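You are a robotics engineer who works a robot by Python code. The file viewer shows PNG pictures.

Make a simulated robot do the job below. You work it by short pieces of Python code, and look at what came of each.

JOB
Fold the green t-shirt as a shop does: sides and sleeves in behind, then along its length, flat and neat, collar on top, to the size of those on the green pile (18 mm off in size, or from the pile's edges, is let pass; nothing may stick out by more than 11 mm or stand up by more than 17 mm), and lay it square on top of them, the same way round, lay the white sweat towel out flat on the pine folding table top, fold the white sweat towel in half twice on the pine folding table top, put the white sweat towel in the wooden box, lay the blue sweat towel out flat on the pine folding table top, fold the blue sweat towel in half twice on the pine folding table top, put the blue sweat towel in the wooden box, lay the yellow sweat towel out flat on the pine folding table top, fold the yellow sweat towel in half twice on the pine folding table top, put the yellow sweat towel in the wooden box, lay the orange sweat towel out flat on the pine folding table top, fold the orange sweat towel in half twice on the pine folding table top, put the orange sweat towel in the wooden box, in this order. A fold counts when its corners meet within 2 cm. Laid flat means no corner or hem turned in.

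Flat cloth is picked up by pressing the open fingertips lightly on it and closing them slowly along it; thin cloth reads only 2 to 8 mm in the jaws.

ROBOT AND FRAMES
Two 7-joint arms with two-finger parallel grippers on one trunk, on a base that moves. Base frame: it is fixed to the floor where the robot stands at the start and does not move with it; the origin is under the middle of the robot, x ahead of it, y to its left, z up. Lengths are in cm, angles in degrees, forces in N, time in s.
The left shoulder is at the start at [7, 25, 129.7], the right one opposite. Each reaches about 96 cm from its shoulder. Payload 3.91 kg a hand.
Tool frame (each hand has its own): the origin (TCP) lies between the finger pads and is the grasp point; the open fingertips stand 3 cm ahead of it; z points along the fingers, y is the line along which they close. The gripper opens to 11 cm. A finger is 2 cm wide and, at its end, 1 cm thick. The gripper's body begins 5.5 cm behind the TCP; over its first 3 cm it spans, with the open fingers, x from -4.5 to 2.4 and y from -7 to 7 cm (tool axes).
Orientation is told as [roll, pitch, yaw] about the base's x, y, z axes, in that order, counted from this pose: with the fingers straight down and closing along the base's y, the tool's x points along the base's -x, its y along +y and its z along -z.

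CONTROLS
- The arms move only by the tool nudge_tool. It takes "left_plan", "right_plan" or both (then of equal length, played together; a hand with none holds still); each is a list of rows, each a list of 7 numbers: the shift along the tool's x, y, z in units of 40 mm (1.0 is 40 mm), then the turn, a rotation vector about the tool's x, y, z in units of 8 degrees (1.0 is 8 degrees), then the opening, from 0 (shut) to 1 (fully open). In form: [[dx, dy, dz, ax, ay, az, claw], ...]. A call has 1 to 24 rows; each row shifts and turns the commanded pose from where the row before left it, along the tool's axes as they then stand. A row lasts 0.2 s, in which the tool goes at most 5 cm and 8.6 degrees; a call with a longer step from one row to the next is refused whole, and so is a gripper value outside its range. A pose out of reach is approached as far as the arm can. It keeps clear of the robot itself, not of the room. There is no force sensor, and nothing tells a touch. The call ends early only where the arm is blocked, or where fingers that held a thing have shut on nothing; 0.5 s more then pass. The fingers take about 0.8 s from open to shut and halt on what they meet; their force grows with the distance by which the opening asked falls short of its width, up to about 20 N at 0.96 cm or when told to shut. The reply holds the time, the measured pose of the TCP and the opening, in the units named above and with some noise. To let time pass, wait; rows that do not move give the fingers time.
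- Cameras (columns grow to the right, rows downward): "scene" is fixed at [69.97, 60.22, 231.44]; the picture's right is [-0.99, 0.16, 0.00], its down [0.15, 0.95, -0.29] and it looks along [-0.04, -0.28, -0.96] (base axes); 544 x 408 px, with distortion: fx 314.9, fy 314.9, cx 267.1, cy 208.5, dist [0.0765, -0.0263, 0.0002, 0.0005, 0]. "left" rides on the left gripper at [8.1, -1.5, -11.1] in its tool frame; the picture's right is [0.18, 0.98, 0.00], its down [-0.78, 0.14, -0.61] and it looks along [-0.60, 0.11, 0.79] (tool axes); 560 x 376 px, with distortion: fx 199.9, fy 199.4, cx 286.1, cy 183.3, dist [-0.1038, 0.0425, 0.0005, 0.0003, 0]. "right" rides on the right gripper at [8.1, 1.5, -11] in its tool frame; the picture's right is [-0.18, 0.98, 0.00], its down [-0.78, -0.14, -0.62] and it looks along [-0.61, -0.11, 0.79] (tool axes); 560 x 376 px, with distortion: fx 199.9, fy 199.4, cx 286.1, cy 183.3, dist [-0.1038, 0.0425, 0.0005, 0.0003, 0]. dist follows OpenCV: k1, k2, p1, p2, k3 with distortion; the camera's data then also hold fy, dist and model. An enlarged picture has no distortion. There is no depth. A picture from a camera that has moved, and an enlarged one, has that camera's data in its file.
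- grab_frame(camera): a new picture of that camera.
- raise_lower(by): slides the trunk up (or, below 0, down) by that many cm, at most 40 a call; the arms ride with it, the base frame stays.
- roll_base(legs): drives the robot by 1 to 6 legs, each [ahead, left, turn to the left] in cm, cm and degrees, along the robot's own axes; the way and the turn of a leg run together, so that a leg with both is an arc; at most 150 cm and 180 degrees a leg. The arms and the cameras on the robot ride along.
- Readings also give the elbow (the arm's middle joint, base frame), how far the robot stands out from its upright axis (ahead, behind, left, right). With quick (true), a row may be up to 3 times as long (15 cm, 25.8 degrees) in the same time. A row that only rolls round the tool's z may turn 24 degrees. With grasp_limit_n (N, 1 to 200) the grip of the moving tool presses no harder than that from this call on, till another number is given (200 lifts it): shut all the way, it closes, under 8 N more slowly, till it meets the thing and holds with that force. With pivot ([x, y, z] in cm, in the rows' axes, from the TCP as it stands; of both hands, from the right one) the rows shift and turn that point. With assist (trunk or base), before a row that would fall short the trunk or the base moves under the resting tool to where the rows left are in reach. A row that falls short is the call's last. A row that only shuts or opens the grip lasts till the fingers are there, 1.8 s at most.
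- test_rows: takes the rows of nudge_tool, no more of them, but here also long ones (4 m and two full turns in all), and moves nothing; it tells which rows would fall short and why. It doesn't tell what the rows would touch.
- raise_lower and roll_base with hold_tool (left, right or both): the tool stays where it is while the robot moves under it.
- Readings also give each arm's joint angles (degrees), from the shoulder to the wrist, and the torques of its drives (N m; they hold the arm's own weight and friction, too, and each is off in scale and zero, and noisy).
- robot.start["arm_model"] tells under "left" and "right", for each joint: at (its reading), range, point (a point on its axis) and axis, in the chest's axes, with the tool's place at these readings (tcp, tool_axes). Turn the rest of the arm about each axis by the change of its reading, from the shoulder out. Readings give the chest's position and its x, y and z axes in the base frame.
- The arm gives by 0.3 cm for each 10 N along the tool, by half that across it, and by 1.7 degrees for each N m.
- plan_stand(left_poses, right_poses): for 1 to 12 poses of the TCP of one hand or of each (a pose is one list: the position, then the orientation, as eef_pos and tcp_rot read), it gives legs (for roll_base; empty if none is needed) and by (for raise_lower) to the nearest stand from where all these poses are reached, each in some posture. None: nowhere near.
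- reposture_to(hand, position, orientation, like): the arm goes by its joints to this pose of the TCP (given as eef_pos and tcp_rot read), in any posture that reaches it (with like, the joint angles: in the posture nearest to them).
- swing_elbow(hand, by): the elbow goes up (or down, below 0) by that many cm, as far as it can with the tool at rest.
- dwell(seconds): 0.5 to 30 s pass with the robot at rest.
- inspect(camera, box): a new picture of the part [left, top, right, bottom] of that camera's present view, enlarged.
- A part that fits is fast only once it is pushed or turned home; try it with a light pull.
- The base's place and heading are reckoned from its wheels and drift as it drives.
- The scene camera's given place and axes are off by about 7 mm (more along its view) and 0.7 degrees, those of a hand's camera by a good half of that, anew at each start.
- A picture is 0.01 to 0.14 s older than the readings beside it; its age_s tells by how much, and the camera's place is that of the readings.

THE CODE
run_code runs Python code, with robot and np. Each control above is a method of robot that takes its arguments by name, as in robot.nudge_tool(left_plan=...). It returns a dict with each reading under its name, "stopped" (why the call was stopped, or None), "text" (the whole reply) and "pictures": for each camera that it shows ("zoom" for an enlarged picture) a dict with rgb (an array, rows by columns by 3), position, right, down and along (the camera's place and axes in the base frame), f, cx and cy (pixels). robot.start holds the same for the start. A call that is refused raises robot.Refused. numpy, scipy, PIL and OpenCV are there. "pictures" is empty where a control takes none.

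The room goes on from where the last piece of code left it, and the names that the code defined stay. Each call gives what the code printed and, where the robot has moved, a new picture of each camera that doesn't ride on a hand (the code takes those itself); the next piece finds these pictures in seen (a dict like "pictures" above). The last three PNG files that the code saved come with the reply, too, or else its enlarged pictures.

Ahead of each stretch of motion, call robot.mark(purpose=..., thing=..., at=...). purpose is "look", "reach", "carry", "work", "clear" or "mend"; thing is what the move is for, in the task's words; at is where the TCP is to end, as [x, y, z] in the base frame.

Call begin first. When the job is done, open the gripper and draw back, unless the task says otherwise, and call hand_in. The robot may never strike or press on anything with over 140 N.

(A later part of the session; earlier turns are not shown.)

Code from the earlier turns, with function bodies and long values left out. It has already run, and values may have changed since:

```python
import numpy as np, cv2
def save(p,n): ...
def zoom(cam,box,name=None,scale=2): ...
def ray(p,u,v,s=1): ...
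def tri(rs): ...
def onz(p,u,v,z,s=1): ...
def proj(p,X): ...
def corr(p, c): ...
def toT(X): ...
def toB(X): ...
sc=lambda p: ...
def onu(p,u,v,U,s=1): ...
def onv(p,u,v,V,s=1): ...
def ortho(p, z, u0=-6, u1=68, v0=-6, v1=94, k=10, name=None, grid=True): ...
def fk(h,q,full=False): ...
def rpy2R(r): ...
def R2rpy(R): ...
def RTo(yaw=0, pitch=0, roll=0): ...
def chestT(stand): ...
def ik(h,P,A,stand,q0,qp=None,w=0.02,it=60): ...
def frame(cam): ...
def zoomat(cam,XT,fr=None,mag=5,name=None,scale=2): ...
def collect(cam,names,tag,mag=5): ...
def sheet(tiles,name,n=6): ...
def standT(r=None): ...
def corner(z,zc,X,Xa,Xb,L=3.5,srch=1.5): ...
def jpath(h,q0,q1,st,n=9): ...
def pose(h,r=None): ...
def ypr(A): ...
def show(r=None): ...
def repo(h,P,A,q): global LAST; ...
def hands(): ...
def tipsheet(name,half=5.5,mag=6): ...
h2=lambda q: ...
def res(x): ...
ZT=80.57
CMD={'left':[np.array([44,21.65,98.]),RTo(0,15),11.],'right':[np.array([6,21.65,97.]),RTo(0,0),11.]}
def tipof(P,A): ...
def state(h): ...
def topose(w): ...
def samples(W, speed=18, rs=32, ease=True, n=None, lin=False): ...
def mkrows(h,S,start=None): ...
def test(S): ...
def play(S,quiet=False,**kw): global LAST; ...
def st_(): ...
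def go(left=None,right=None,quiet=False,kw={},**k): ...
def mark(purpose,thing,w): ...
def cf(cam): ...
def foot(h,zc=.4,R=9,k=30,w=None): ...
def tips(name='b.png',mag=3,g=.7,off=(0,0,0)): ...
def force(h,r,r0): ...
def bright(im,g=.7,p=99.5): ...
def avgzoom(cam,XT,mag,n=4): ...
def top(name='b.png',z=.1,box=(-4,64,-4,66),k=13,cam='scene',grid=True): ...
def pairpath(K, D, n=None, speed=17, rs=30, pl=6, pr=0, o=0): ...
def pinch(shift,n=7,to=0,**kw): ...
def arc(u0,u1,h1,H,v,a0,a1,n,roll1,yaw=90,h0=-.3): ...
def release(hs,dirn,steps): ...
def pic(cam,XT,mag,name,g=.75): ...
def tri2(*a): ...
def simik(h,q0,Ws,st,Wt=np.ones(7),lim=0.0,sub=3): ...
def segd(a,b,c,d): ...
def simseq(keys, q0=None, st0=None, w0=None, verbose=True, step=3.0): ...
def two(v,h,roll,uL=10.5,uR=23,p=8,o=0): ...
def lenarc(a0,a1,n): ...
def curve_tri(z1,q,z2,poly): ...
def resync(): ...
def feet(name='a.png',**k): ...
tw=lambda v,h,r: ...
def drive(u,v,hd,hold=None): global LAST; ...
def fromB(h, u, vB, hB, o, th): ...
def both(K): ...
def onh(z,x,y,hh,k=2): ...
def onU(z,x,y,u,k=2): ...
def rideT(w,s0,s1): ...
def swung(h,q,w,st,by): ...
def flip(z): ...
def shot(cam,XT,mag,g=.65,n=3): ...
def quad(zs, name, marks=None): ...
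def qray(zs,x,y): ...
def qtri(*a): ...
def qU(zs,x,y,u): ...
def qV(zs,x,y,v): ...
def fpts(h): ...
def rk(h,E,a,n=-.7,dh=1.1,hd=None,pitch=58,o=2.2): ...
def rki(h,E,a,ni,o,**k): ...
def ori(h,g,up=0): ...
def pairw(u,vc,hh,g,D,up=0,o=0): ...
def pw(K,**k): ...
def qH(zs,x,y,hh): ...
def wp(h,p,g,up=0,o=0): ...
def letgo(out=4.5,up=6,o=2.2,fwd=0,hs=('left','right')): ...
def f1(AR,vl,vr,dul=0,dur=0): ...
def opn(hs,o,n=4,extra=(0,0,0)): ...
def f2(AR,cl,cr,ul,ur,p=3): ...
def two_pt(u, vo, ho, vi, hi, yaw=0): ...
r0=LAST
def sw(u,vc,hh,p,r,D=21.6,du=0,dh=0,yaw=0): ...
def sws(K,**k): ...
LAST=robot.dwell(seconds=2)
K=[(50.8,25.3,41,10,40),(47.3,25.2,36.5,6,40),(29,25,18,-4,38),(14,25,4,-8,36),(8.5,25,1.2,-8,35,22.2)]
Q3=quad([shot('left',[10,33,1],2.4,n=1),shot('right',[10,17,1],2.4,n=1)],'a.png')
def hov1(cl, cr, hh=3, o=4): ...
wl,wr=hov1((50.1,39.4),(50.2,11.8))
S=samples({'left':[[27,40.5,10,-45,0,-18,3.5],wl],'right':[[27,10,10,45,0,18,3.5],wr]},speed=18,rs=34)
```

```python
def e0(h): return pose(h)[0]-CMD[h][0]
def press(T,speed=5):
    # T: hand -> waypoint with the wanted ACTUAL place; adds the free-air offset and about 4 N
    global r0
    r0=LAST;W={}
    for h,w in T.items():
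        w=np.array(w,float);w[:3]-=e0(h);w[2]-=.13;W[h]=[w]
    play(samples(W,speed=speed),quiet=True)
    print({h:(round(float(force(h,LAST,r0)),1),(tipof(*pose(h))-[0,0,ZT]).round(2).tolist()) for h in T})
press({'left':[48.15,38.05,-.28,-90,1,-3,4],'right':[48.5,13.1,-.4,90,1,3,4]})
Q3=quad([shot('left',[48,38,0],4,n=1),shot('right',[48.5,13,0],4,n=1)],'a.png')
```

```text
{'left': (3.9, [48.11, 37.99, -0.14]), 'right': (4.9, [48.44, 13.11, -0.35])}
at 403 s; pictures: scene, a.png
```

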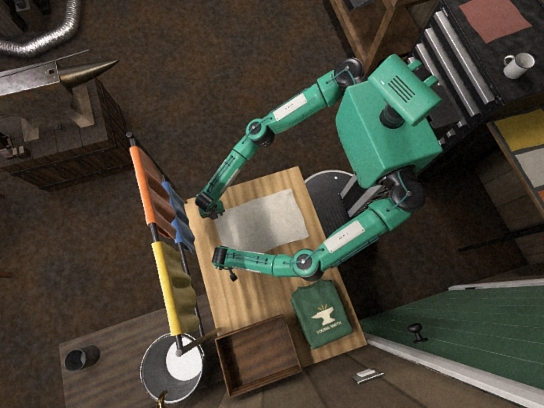

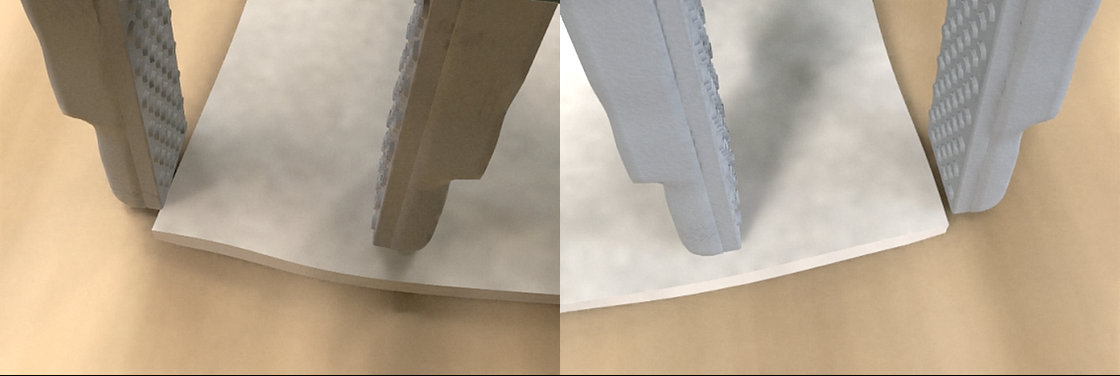

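```python
def close1(d=-1.65,ax=0,n=8,hs=('left','right')):
    S={}
    for h in hs:
        w=state(h);rows=[]
        for s in np.arange(1,n+1)/n:
            x=w.copy();x[ax]+=d*s;x[2]+=.12*s**2;x[6]=w[6]*(1-s);rows.append(x)
        S[h]=np.array(rows)
    play(S,quiet=True);print({h:LAST[h+'_opening'] for h in hs})
def arc1(ul,vl,ur,vr,hend=2.8):
    # from the pinch to above the release point (ul,vl),(ur,vr)
    W={}
    for h,(ue,ve),yw,sg in(('left',(ul,vl),-90,1),('right',(ur,vr),90,-1)):
        w=state(h);L=w[0]-ue;rows=[]
        for f,hh,r in((.01,2.5,-3),(.11,8.5,0),(.32,13.5,8),(.55,14,18),(.78,10.5,28),(.92,5.5,34),(.985,hend,36)):
            rows.append([w[0]-f*L,w[1]+(ve-w[1])*min(1,f*1.15),hh,yw,2,sg*r,0])
        W[h]=rows
    return samples(W,speed=14)
mark('work','white sweat towel',[10.8,35.35,1.3,-90,2,38,0])
close1()
if min(LAST['left_opening'],LAST['right_opening'])>.4:
    S=arc1(10.8,35.35,11.6,11.4);print(test(S));play(S)
Q3=quad([shot('left',[10,36,1.5],3.5,n=1),shot('right',[11,11,1.5],3.5,n=1)],'a.png')
top('b.png',z=.4,box=(-4,34,4,48),k=22)
```

```text
{'left': 0.73, 'right': 0.75}
left 20 rows, max step 3.0 3.4
right 20 rows, max step 2.9 3.4
every row is in reach
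t 409.1 chest z 129.53
  left tip [11.23 35.4   2.88] err [-0.1   0.07  0.08] [-90.2   2.2  35.9] open 0.44 q [  62   46 -126  135   -2  -82   25] el [  7  70 115] tq [11.3  3.3  5.6  9.  -0.7 -0.2 -0. ]
  right tip [12.   11.53  2.75] err [-0.1   0.13 -0.03] [ 89.9   2.  -35.3] open 0.66 q [  52   26 -112  127    6  -96   22] el [ 11 -24 107] tq [13.5  0.1  7.   6.6 -0.4 -0.2 -0. ]
at 409 s; pictures: scene, a.png, b.png
```

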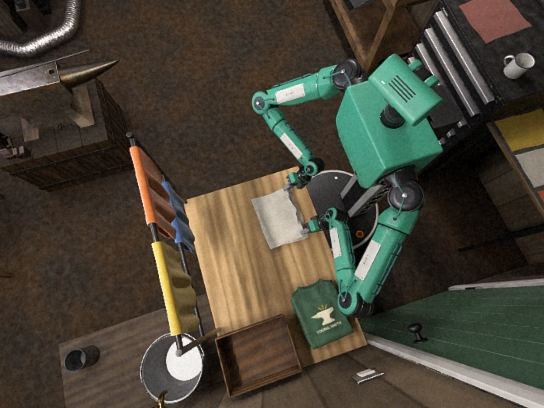

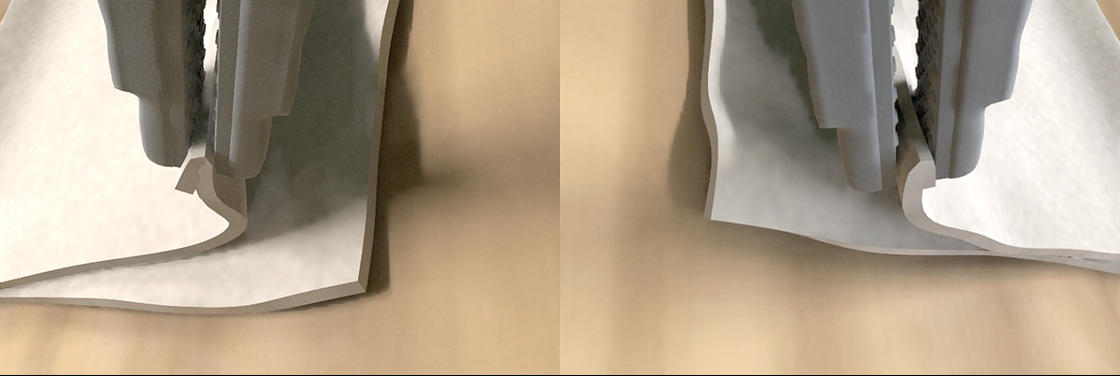

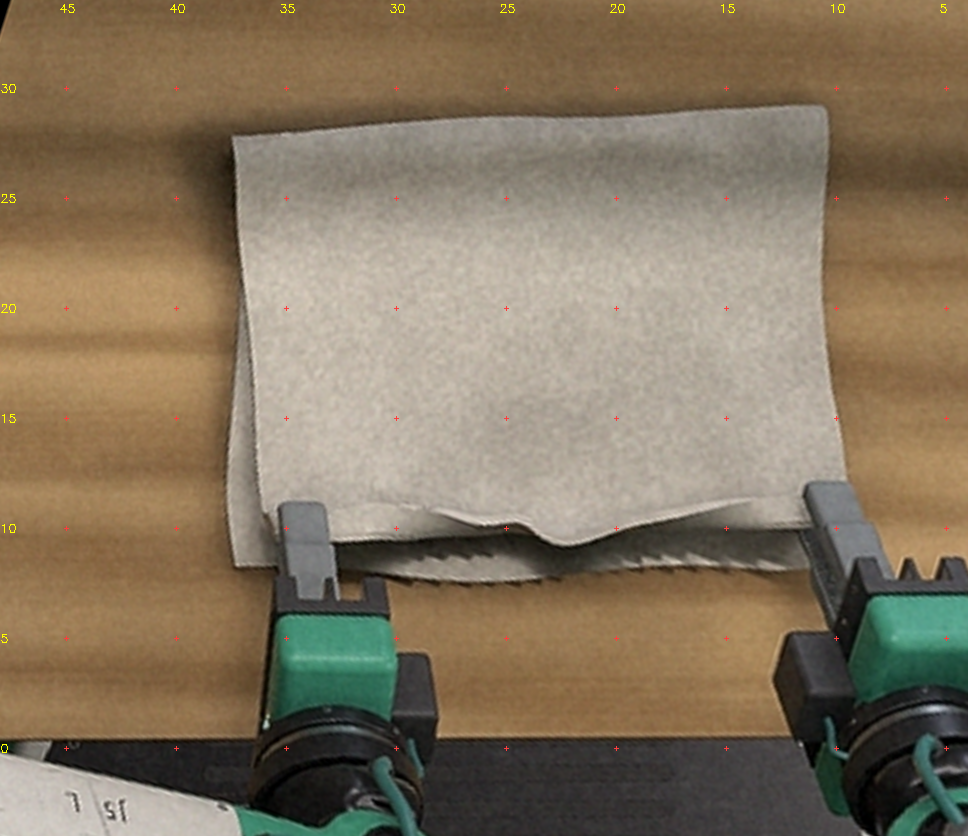

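```python
def prof(Q,pts,v):
    P=np.array([qV(Q,x,y,v) for x,y in pts]);print(P[:,[0,2]].round(1).tolist());L=np.linalg.norm(np.diff(P,axis=0),axis=1).sum();return P[0,0]-L
for v in (36.8,37.1): print(v,prof(Q3,[(60,277),(150,258),(215,241),(238,222),(228,200),(207,180),(198,163),(184,190)],v))
print('bottom L',qH(Q3,363,287,0),qH(Q3,363,287,.4))
for v in (9.8,10.2): print(v,prof(Q3,[(1060,258),(990,248),(935,232),(914,210),(914,180),(925,165),(930,187)],v))
print('bottom R',qH(Q3,710,218,0),qH(Q3,710,218,.4))
```

```text
[[19.8, -1.2], [15.2, -0.4], [12.4, 0.2], [11.1, 1.0], [10.7, 2.1], [10.7, 3.0], [10.5, 3.7], [11.6, 2.8]]
36.8 6.520521130632906
[[19.1, -0.6], [14.6, 0.2], [11.9, 0.8], [10.7, 1.6], [10.4, 2.6], [10.3, 3.5], [10.1, 4.1], [11.1, 3.2]]
37.1 6.318095744921903
bottom L [ 8.25 38.1   0.  ] [ 8.05 38.27  0.4 ]
[[18.4, 1.0], [15.6, 1.2], [13.3, 1.7], [12.1, 2.5], [11.3, 3.6], [11.1, 4.2], [11.8, 3.5]]
9.8 8.792374149446072
[[19.4, 0.3], [16.3, 0.5], [14.0, 1.0], [12.7, 1.9], [11.8, 3.1], [11.6, 3.7], [12.4, 2.9]]
10.2 9.165369380670036
bottom R [ 8.4  10.47  0.  ] [ 8.23 10.24  0.4 ]
at 409 s; pictures: none, as the robot has not moved
```

```python
go(left=[[15,35.6,7,-90,2,30,0],[21,35.9,11,-90,2,24,0],[15.5,35.9,6,-90,2,33,0],[13,35.9,2.2,-90,2,37,0]],right=[[14,11.4,6,90,2,-32,0],[18,11.4,9.5,90,2,-26,0],[13.7,11.4,5.5,90,2,-33,0],[11.5,11.4,2.2,90,2,-37,0]],speed=13)
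Q3=quad([shot('left',[11,36,1.5],3.5,n=1),shot('right',[11,11,1.5],3.5,n=1)],'a.png')
top('b.png',z=.6,box=(-4,34,4,48),k=22)
```

```text
t 413.2 chest z 129.55
  left tip [12.88 35.96  2.33] err [-0.12  0.06  0.13] [-90.    2.1  37.1] open 0.44 q [  62   46 -125  133   -3  -80   24] el [  6  70 115] tq [11.8  4.   5.8  8.1 -0.8 -0.2 -0. ]
  right tip [11.47 11.52  2.06] err [-0.01  0.12 -0.12] [ 90.1   1.9 -36.5] open 0.66 q [  52   26 -113  126    4  -96   23] el [ 11 -24 106] tq [13.7 -0.1  6.5  6.6 -0.4 -0.1 -0. ]
at 413 s; pictures: scene, a.png, b.png
```

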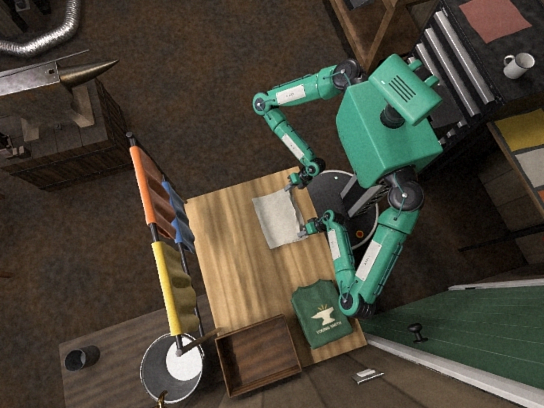

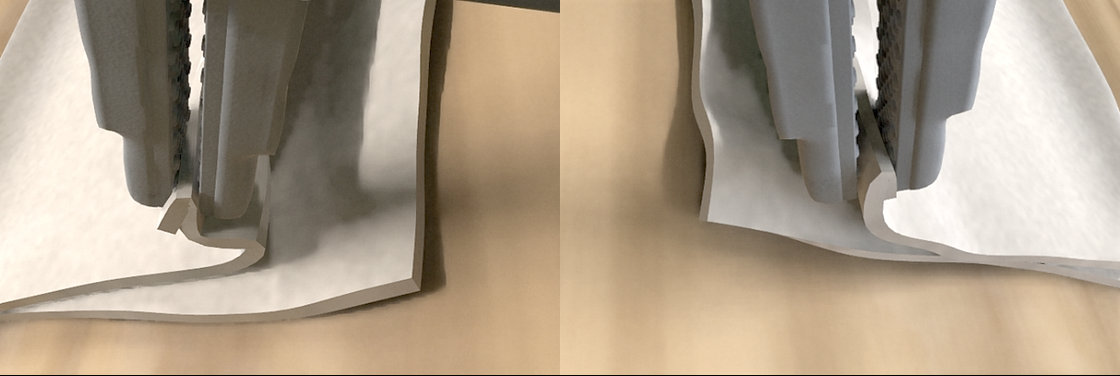

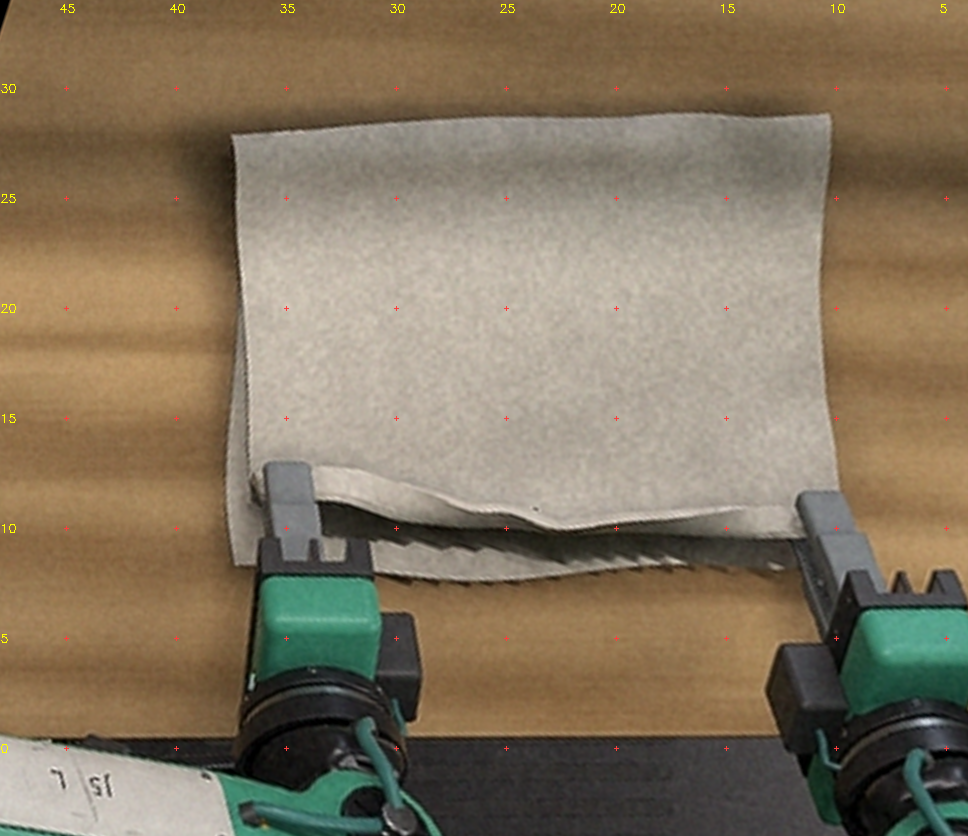

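```python
PU=[(19,9,28),(28,14,15),(35,12.5,4),(29,13.5,12),(21,8,26),(15.5,3.6,35),(13.4,2.0,37)]
vl=[36,36.4,36.8,36.4,36,35.9,35.9];vr=[11.5,11.9,12.3,11.9,11.5,11.4,11.4]
du=[0,0,0,0,-.3,-.7,-1.2]
S=samples({'left':[[u,v,hh,-90,2,r,0] for (u,hh,r),v in zip(PU,vl)],'right':[[u+d,v,hh,90,2,-r,0] for (u,hh,r),v,d in zip(PU,vr,du)]},speed=15);print(test(S));play(S)
Q3=quad([shot('left',[11,36,1.5],3.5,n=1),shot('right',[11,11,1.5],3.5,n=1)],'a.png')
top('b.png',z=.6,box=(-4,34,4,48),k=22)
```

```text
left 21 rows, max step 3.8 5.5
right 21 rows, max step 3.8 5.5
every row is in reach
t 418.0 chest z 129.54
  left tip [13.27 35.98  2.08] err [-0.12  0.08  0.09] [-90.4   1.9  36.8] open 0.44 q [  62   46 -125  132   -2  -79   24] el [  6  70 115] tq [11.6  3.1  6.   8.1 -0.8 -0.1  0. ]
  right tip [12.12 11.53  1.81] err [-0.07  0.13 -0.18] [ 90.1   1.9 -36.7] open 0.66 q [  52   26 -112  126    4  -95   22] el [ 11 -24 106] tq [13.8  0.5  7.   6.5 -0.4 -0.1  0. ]
at 418 s; pictures: scene, a.png, b.png
```

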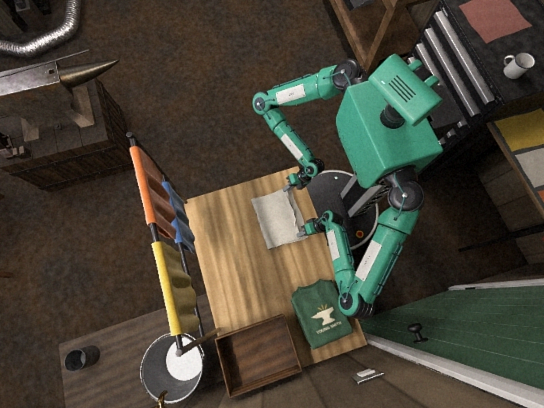

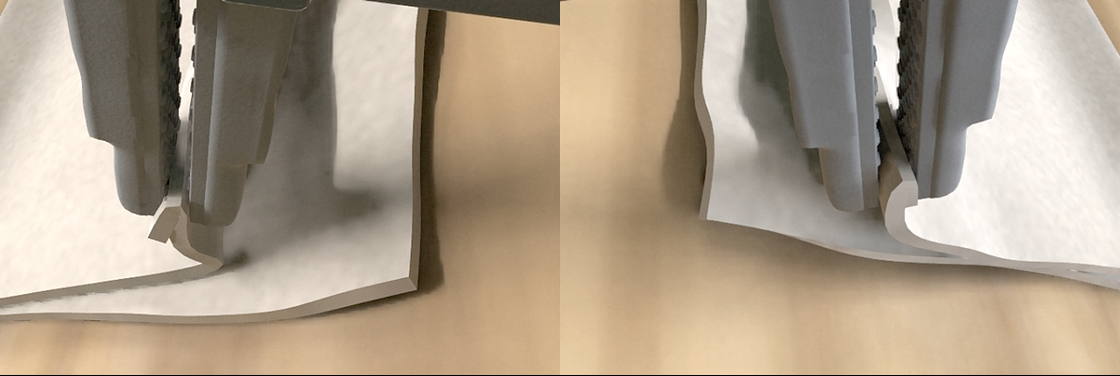

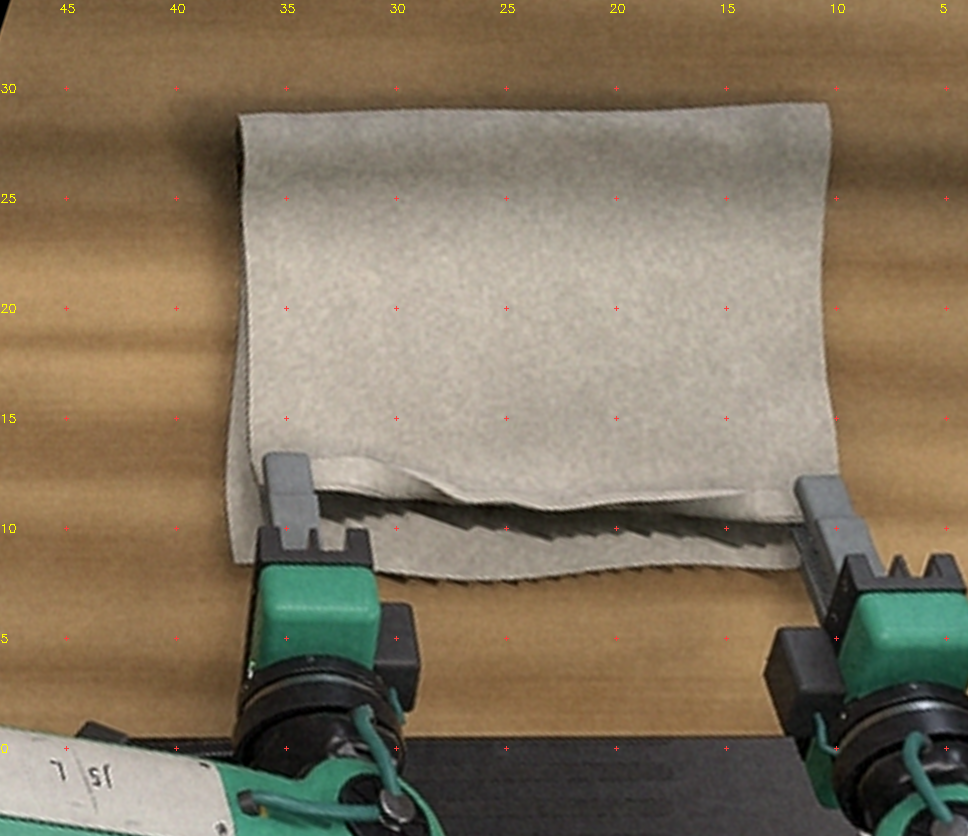

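```python
go(left=[[12.1,35.9,1.6,-90,2,38,0]],right=[[11.2,11.4,1.5,90,2,-38,0]],speed=5,quiet=True)
play(opn(('left','right'),3.0),quiet=True)
Q0=[shot('left',[11,36,1.5],3.5,n=1),shot('right',[11,11,1.5],3.5,n=1)]
mark('clear','white sweat towel',[7.5,36,6.5,-90,2,20,3])
go(left=[[10.3,35.9,2.3,-90,2,37,2.8],[7.6,35.9,2.6,-90,2,33,2.6],[7.5,36,6,-90,2,20,3]],right=[[9.6,11.4,2.3,90,2,-37,2.8],[7.3,11.4,2.8,90,2,-33,2.6],[7.5,11.6,6,90,2,-20,3]],speed=8)
top('b.png',z=.4,box=(-4,34,4,48),k=22)
Q3=quad(Q0+[shot('left',[8.5,37,.5],4,n=1),shot('right',[8.5,10.5,.5],4,n=1)],'a.png')
```

```text
t 423.3 chest z 129.56
  left tip [ 7.42 36.04  6.08] err [-0.08  0.03  0.07] [-90.1   1.9  20.2] open 2.95 q [  67   50 -121  142   20  -79   17] el [  6  72 118] tq [10.5  3.2  6.2  8.2 -0.5 -0.   0. ]
  right tip [ 7.47 11.73  5.88] err [-0.02  0.12 -0.12] [ 90.1   2.2 -19.9] open 3.06 q [  52   27 -103  134   25  -97   18] el [ 11 -25 107] tq [13.5  0.4  6.8  6.1 -0.2 -0.1  0.1]
at 423 s; pictures: scene, b.png, a.png
```

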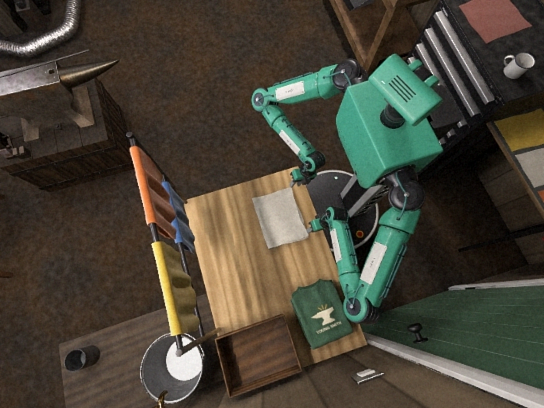

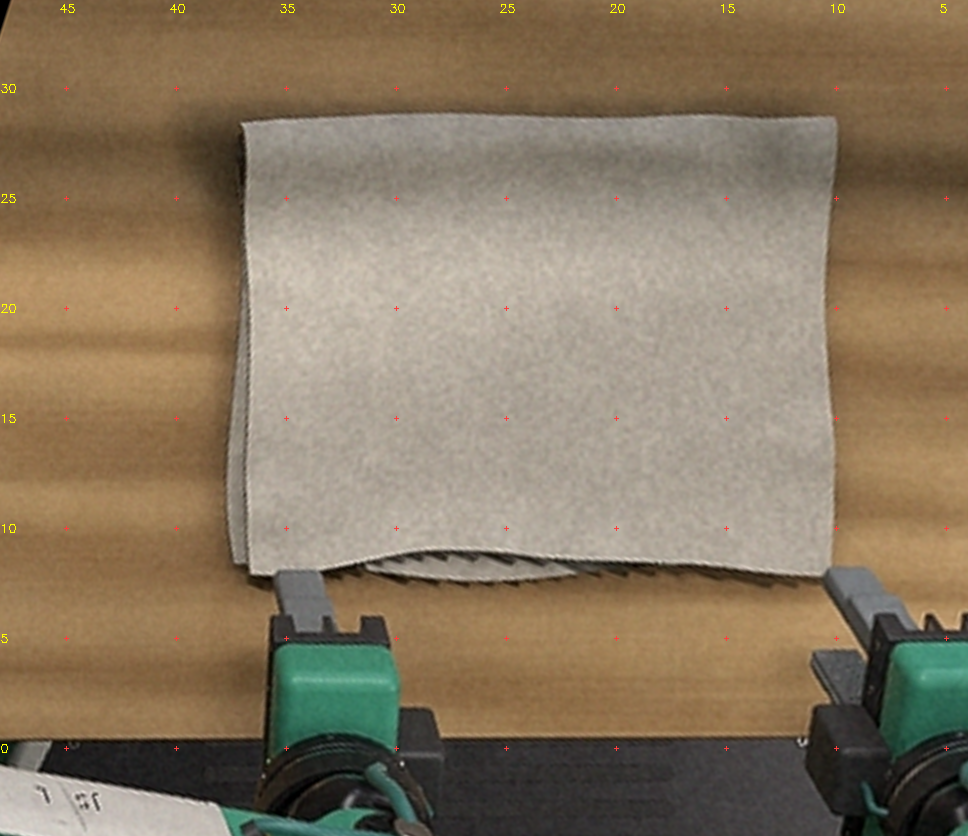

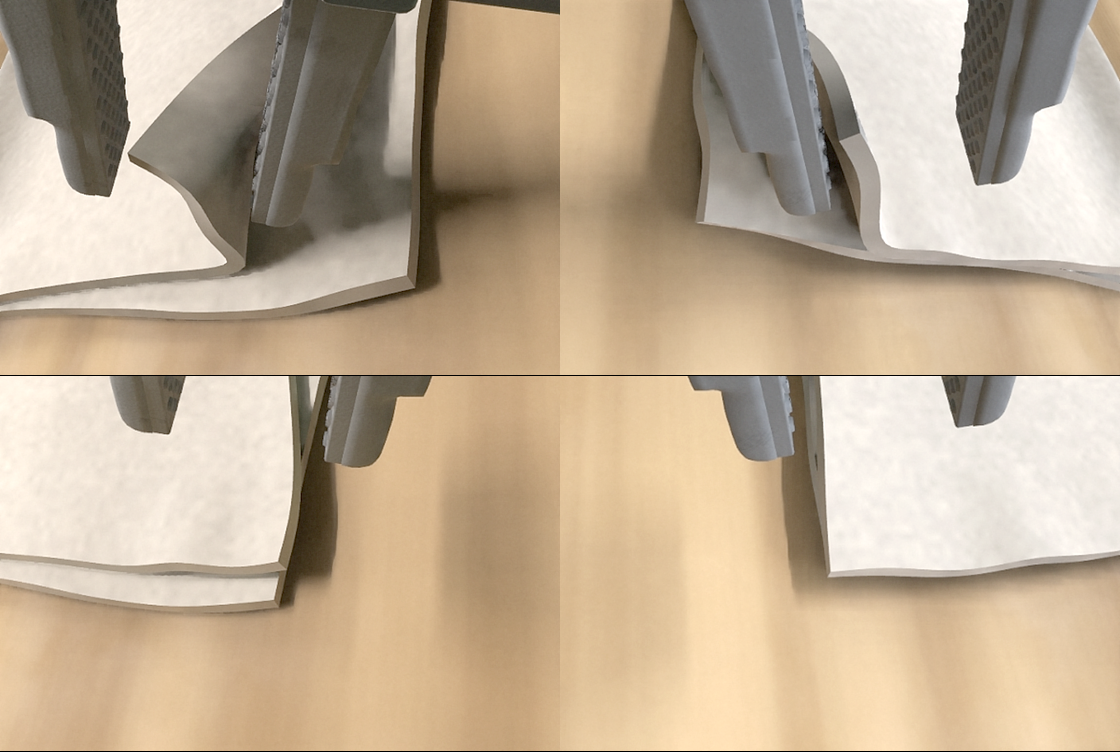

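```python
WL=[[9.5,38,7,-45,3,5,5],[10.1,36.1,3.2,0,3,-5,5]];WR=[[19,22,8,135,3,-5,5],[25.8,35,3.8,180,3,5,5]]
S=samples({'left':WL+[[10,24,9,0,3,15,0],[10,14.5,2,0,3,38,0],[10,7,4,0,3,32,3]],'right':WR+[[25.8,24,9,180,3,-15,0],[25.8,14,2,180,3,-38,0],[25.8,6,4,180,3,-30,3]]});print(test(S))
mark('reach','white sweat towel',WL[-1])
go(left=WL,right=WR,speed=18,rs=36)
feet('a.png',zc=.1)
```

```text
left 27 rows, max step 4.8 8.3
right 27 rows, max step 4.6 8.5
every row is in reach
t 427.6 chest z 129.52
  left tip [10.03 36.17  3.23] err [-0.07  0.07  0.03] [-0.2  2.9 -5.1] open 5.08 q [ 56  54 -98 130  48 -72  82] el [  2  73 115] tq [11.6  5.6  7.6  7.2 -0.2  0.2  0. ]
  right tip [25.76 35.17  3.52] err [-0.02  0.17 -0.28] [-180.     3.4    5.1] open 5.04 q [  70  -12 -101   64   77  -81 -101] el [ 18   2 116] tq [21.5 -5.1  9.1  2.2  0.2  0.   0.1]
at 428 s; pictures: scene, a.png
```

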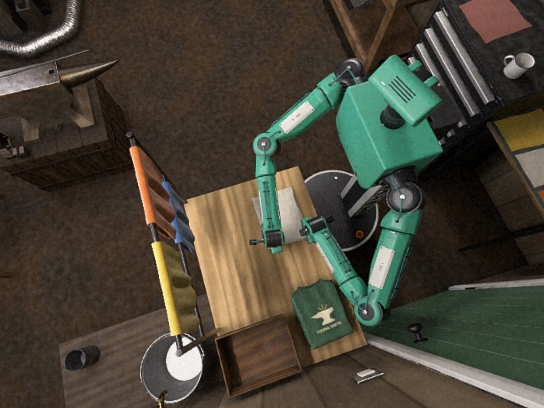

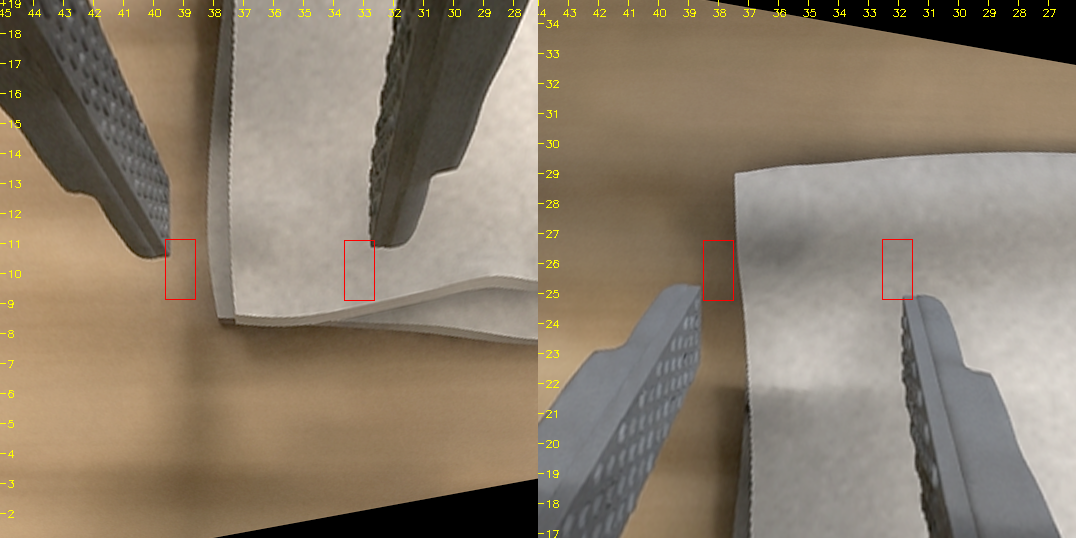

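```python
press({'left':[10.3,35.85,-.12,0,3,-5,5],'right':[25.7,34.95,-.25,180,3,5,5]})
mark('work','white sweat towel',[10.8,14.5,2,0,3,38,0])
close1(d=-1.95,ax=1,n=10)
wl=state('left');wr=state('right')
go(left=[wl+[0,-.5,3.2,0,0,1,0]],right=[wr+[0,-.5,3.2,0,0,-1,0]],speed=8)
Q3=quad([shot('left',state('left')[:3],3.5,n=1),shot('right',state('right')[:3],3.5,n=1)],'a.png')
```

```text
{'left': (2.5, [10.33, 35.75, -0.09]), 'right': (1.9, [25.74, 34.97, -0.25])}
{'left': 0.79, 'right': 1.14}
t 433.3 chest z 129.63
  left tip [10.28 33.37  3.15] err [-0.08  0.05  0.11] [-0.4  3.  -4. ] open 0.7 q [ 56  48 -98 129  48 -76  86] el [  4  71 114] tq [11.8  4.9  7.6  7.7  0.1  0.2  0.2]
  right tip [25.74 32.53  2.99] err [ 0.02  0.22 -0.23] [179.9   3.1   4.2] open 1.08 q [  70   -7 -102   69   76  -80 -100] el [ 19  -1 116] tq [23.  -4.5  9.2  1.7  0.1 -0.1  0.1]
at 433 s; pictures: scene, a.png
```

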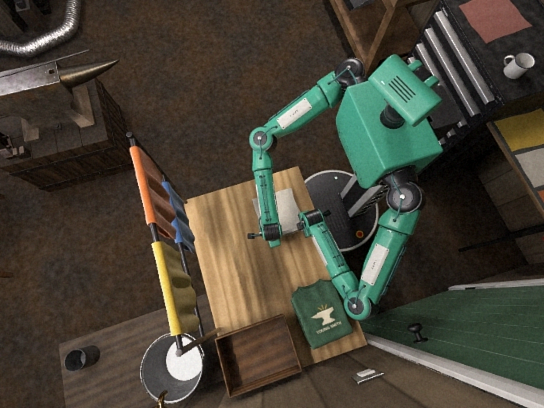

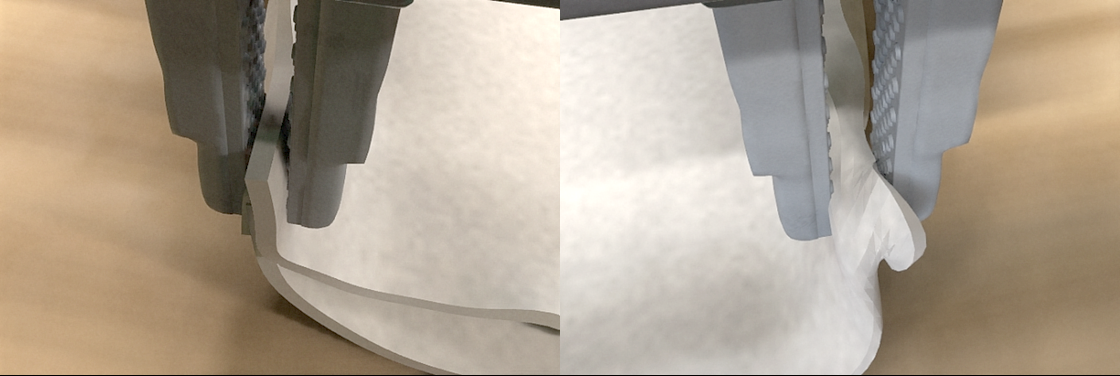

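```python
AR2=[(5.5,5.8,2),(.5,7.2,13),(-4,5.4,26),(-7.6,3.0,37)]
S=samples(f2(AR2,24.6,23.7,10.5,25.8),speed=11,rs=28);print(test(S));play(S)
Q3=quad([shot('left',[9.5,16,2],2.8,n=1),shot('right',[26.5,15,2],2.8,n=1)],'a.png')
top('b.png',z=.8,box=(-4,34,2,46),k=22)
```

```text
left 12 rows, max step 2.3 5.3
right 12 rows, max step 2.3 5.3
every row is in reach
t 436.2 chest z 129.57
  left tip [10.45 16.92  3.08] err [-0.04 -0.08  0.08] [-0.2  2.8 37. ] open 0.68 q [  72   -6 -118   96   78 -103  110] el [ 19  36 117] tq [14.7 -4.5  9.6  4.3  0.3 -0.8  0.1]
  right tip [25.86 16.12  2.77] err [ 0.08  0.02 -0.23] [-179.9    3.4  -37.1] open 1.1 q [  58   35  -90   97   84  -44 -124] el [ 11 -29 111] tq [20.5  1.9  9.8  3.9  0.1  0.6  0.1]
at 436 s; pictures: scene, a.png, b.png
```

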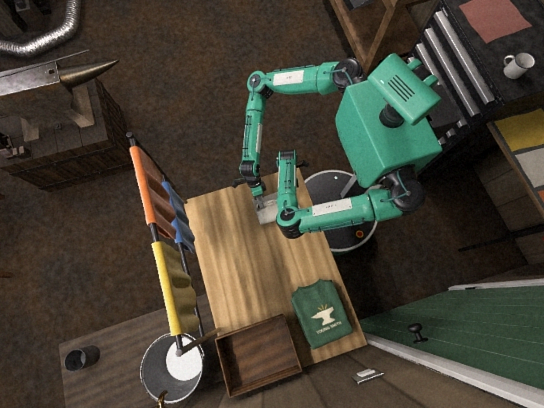

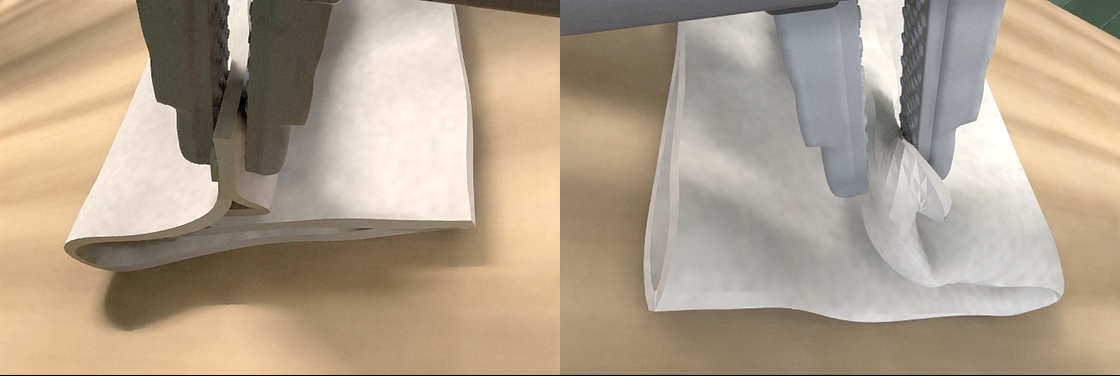

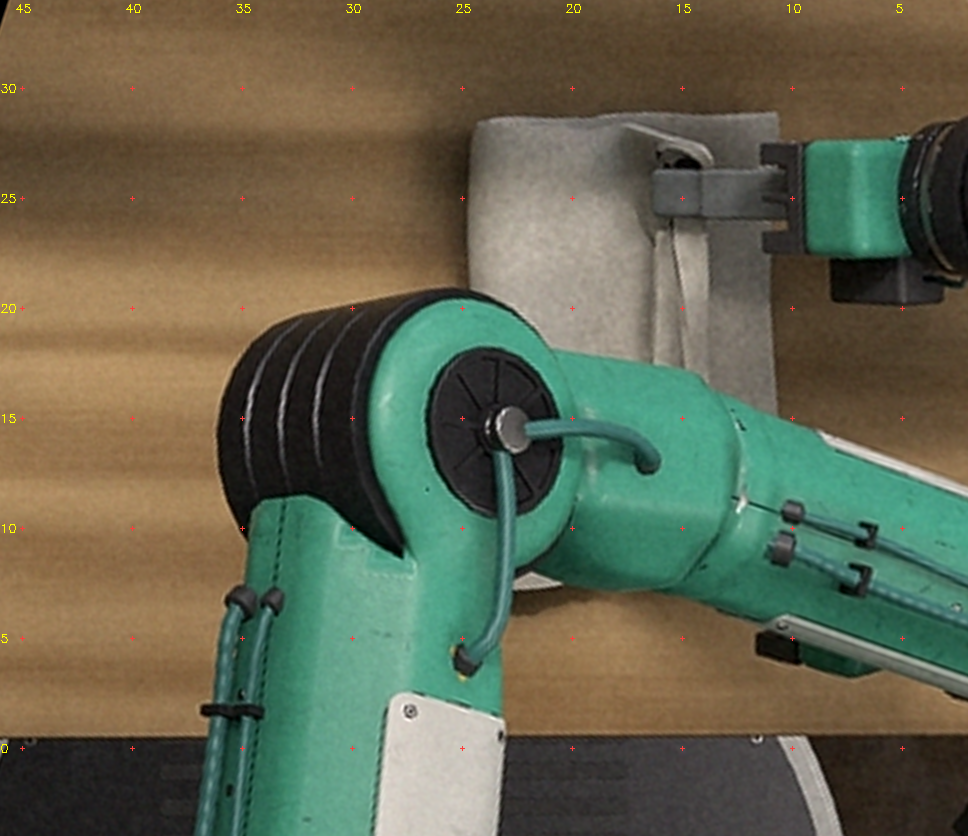

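```python
print('L2',qH(Q3,471,222,.35),qH(Q3,471,222,.7),qH(Q3,468,120,.3),'L1 hem',qH(Q3,375,232,-.3))
print('far',qH(Q3,654,308,.6),qH(Q3,654,308,1.),qH(Q3,652,230,-.2),qH(Q3,675,150,.5))
print('L4 hem',[qU(Q3,x,y,u).tolist() for x,y in((150,238),(205,225),(222,138)) for u in(8.2,8.8)])
```

```text
L2 [ 8.45 10.98  0.35] [ 8.27 10.89  0.7 ] [11.57 10.85  0.3 ] L1 hem [ 8.72 13.82 -0.3 ]
far [29.71 10.42  0.6 ] [29.87 10.3   1.  ] [27.46 10.5  -0.2 ] [25.42 10.74  0.5 ]
L4 hem [[8.2, 21.08, 1.57], [8.8, 22.37, 0.48], [8.2, 18.25, 2.03], [8.8, 19.28, 0.98], [8.2, 14.73, 5.8], [8.8, 15.43, 5.1]]
at 436 s; pictures: none, as the robot has not moved
```

```python
go(left=[[10.7,15.6,2.3,0,3,38,0],[10.85,14.3,1.9,0,3,38,0]],right=[[25.8,14.6,2.6,180,3,-38,0],[25.8,13.3,2.3,180,3,-38,0]],speed=5,quiet=True)
play(opn(('left','right'),4.2),quiet=True)
Q0=[shot('left',[9.5,14,2],3,n=1),shot('right',[26.5,13,2],3,n=1)]
def slide2(ul,vl,ur,vr):
    return dict(left=[[ul,vl-.8,3.0,0,3,38,3.8],[ul,vl-3.3,2.6,0,3,38,2.6],[ul,vl-5.8,2.5,0,3,37,2.2],[ul,vl-7.6,5,0,3,32,2.5]],right=[[ur,vr-.8,3.2,180,3,-38,3.8],[ur,vr-3.3,3.,180,3,-38,2.8],[ur,vr-5.8,3.,180,3,-37,2.4],[ur,vr-7.6,5.2,180,3,-32,2.5]])
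mark('clear','white sweat towel',[10.85,6.7,5,0,3,32,2.5])
go(**slide2(10.85,14.3,25.8,13.3),speed=7)
QA=quad(Q0+[shot('left',[8.7,12,1],6,n=2),shot('right',[28,12,1],4,n=1)],'a.png')
top('b.png',z=1,box=(-4,34,2,46),k=22)
```

```text
t 442.2 chest z 129.6
  left tip [10.72  6.73  5.01] err [-0.13  0.02 -0.  ] [-0.2  3.  32.3] open 2.49 q [  71  -16 -113   84   79 -103  107] el [ 17  29 117] tq [15.1 -4.6 10.1  3.1  0.  -0.7  0.1]
  right tip [25.85  5.78  4.92] err [ 0.07  0.08 -0.28] [-179.9    3.3  -32.1] open 2.42 q [  60   47  -89  103   88  -50 -130] el [  7 -36 115] tq [17.9  3.7  9.6  3.3  0.4  0.4  0. ]
at 442 s; pictures: scene, a.png, b.png
```

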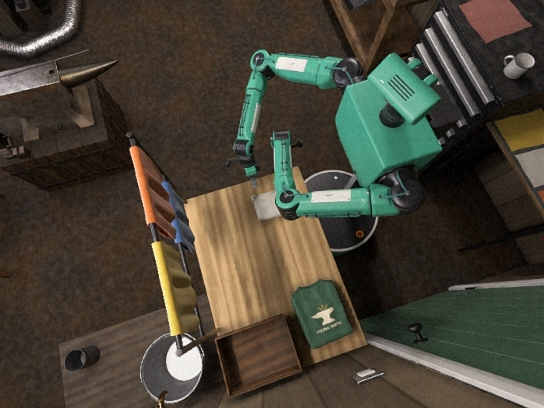

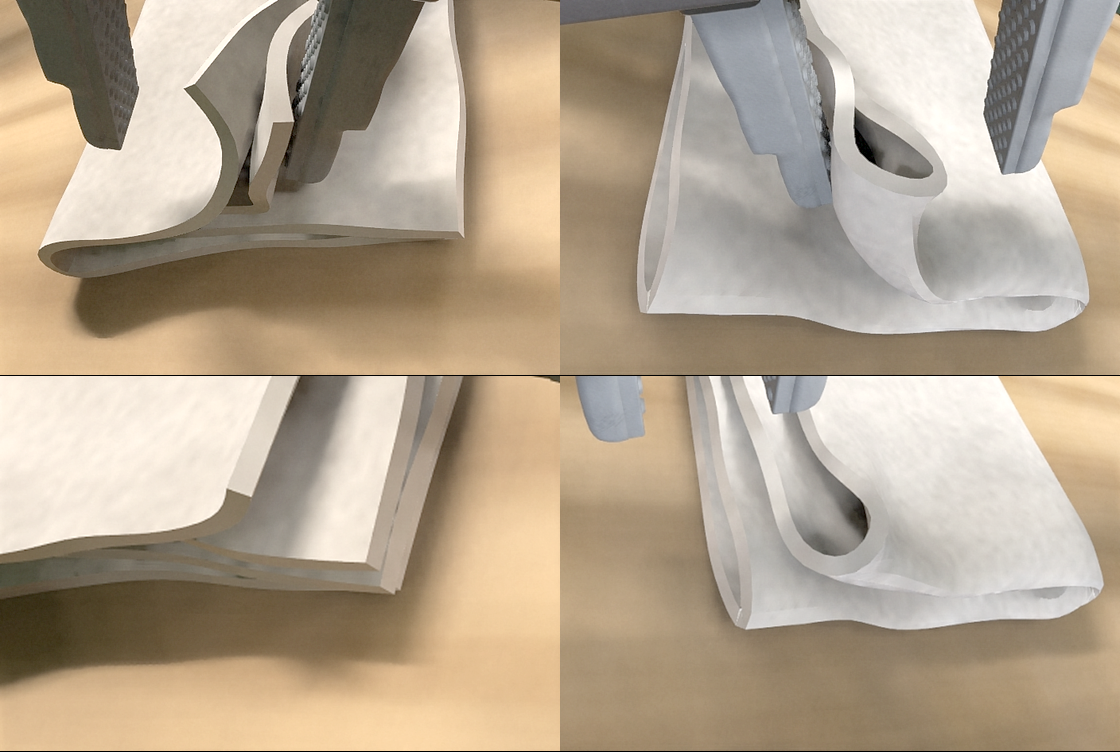

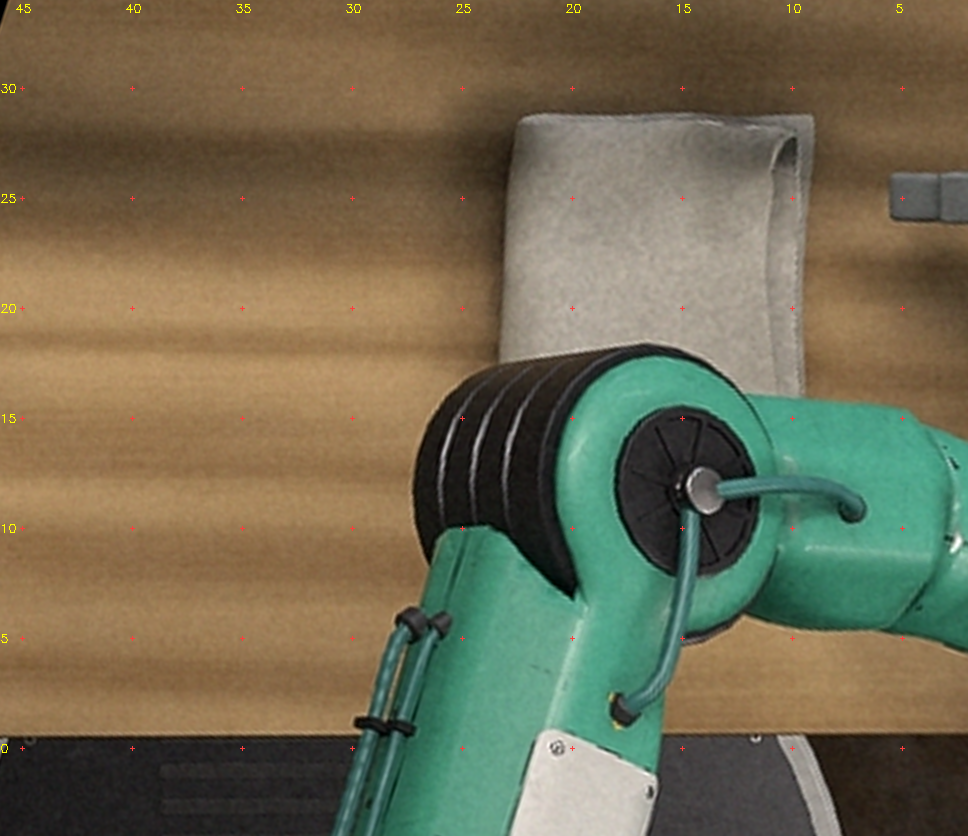

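```python
go(left=[[11,12,6.5,0,3,15,2.5],[12,17.5,6,0,3,-2,3]],right=[[27,3,9,165,3,-22,2.5],[29,1,13,140,6,-8,3]],speed=13)
QB=quad([QA[2],shot('left',[8.7,12,1],6,n=2)],'a.png')
top('b.png',z=1,box=(-4,34,2,46),k=22)
```

```text
t 444.5 chest z 129.5
  left tip [11.92 17.57  6.08] err [-0.07  0.06  0.08] [-0.1  2.9 -1.7] open 2.79 q [  74   19 -110  119   60  -76  107] el [ 18  53 118] tq [15.5 -1.   9.5  4.8 -0.1  0.2  0. ]
  right tip [29.05  1.08 12.78] err [ 0.07  0.07 -0.22] [140.1   6.2  -7.9] open 3.01 q [ 72  45 -90 108  79 -73 -77] el [ 11 -35 121] tq [20.2  1.8 10.2  2.2  0.2  0.2  0. ]
at 445 s; pictures: scene, a.png, b.png
```

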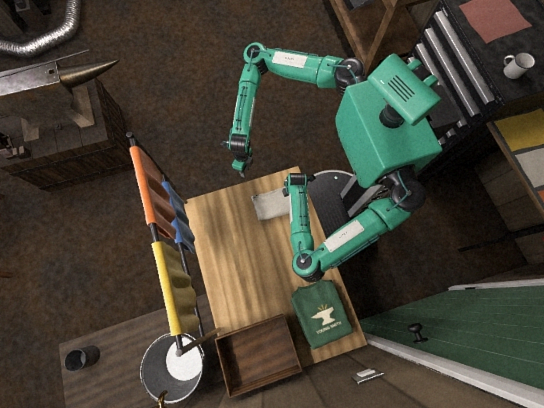

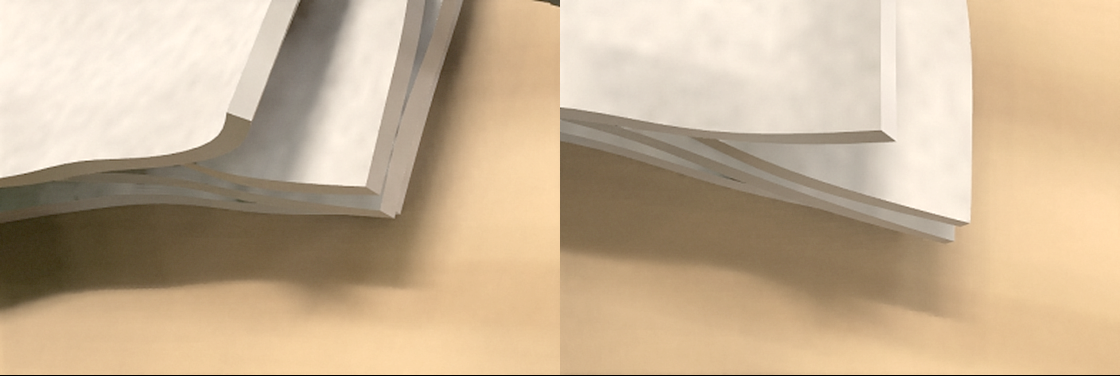

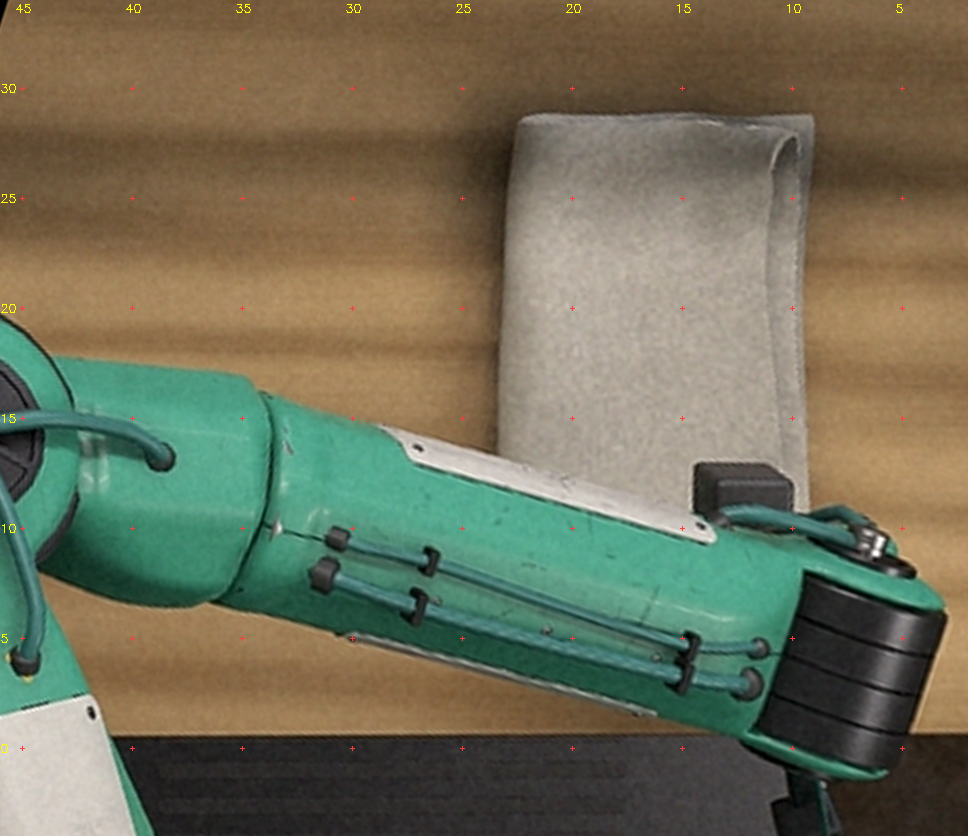

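```python
print('L4 in',qtri((QB,(227,113)),(QB,(880,130))),'out',qtri((QB,(251,121)),(QB,(896,141))))
print('L3',qtri((QB,(366,186)),(QB,(970,222))),'L2',qtri((QB,(381,210)),(QB,(954,239))),'L1',qH(QB,398,213,-.4))
```

```text
L4 in (array([ 8.94, 11.76,  2.98]), array([0., 0.])) out (array([ 8.92, 11.44,  2.7 ]), array([0., 0.]))
L3 (array([8.41, 9.87, 1.24]), array([0.01, 0.01])) L2 (array([8.27, 9.93, 0.63]), array([0., 0.])) L1 [ 8.64 10.35 -0.4 ]
at 445 s; pictures: none, as the robot has not moved
```

```python
mark('work','white sweat towel',[9.8,11.3,.8,0,0,0,0])
go(left=[[10.4,15.5,3.6,0,1,0,0],[9.9,14.2,1.9,0,0,0,0],[9.8,12.3,1.3,0,0,0,0],[9.8,11.3,.65,0,0,0,0]],speed=7)
print(force('left',LAST,r0))
Q0=[shot('left',[8.9,11.5,1],6,n=1)]
LAST=robot.dwell(seconds=1)
go(left=[[9.8,11.3,2.5,0,0,0,0],[11,14,6,0,2,-1,0]],speed=9)
QB=quad(Q0+[shot('left',[8.7,12,1],6,n=2)],'a.png')
```

```text
t 446.8 chest z 129.51
  left tip [ 9.65 11.41  0.81] err [-0.16  0.09  0.16] [-0.2  0.2  0.3] open 0.0 q [  68    8 -112  108   60  -76  108] el [ 18  46 114] tq [15.5 -3.3  9.2  4.9 -0.2  0.4  0.1]
  right tip [29.06  1.09 12.76] err [ 0.07  0.08 -0.24] [140.2   6.2  -8. ] open 3.01 q [ 72  45 -90 108  78 -73 -77] el [ 11 -35 121] tq [19.5  2.8 10.3  1.9  0.2  0.2  0.1]
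-10.110986260041713
t 449.5 chest z 129.49
  left tip [10.87 14.09  6.13] err [-0.13  0.08  0.13] [-0.2  1.9 -0.7] open 0.0 q [  73   13 -109  116   62  -78  108] el [ 19  49 118] tq [16.4 -1.   9.9  4.9 -0.   0.   0. ]
  right tip [29.06  1.07 12.76] err [ 0.07  0.06 -0.24] [140.2   6.2  -8. ] open 3.01 q [ 72  45 -90 108  79 -73 -77] el [ 11 -35 121] tq [19.9  2.7 10.2  2.4  0.1  0.2  0. ]
at 450 s; pictures: scene, a.png
```

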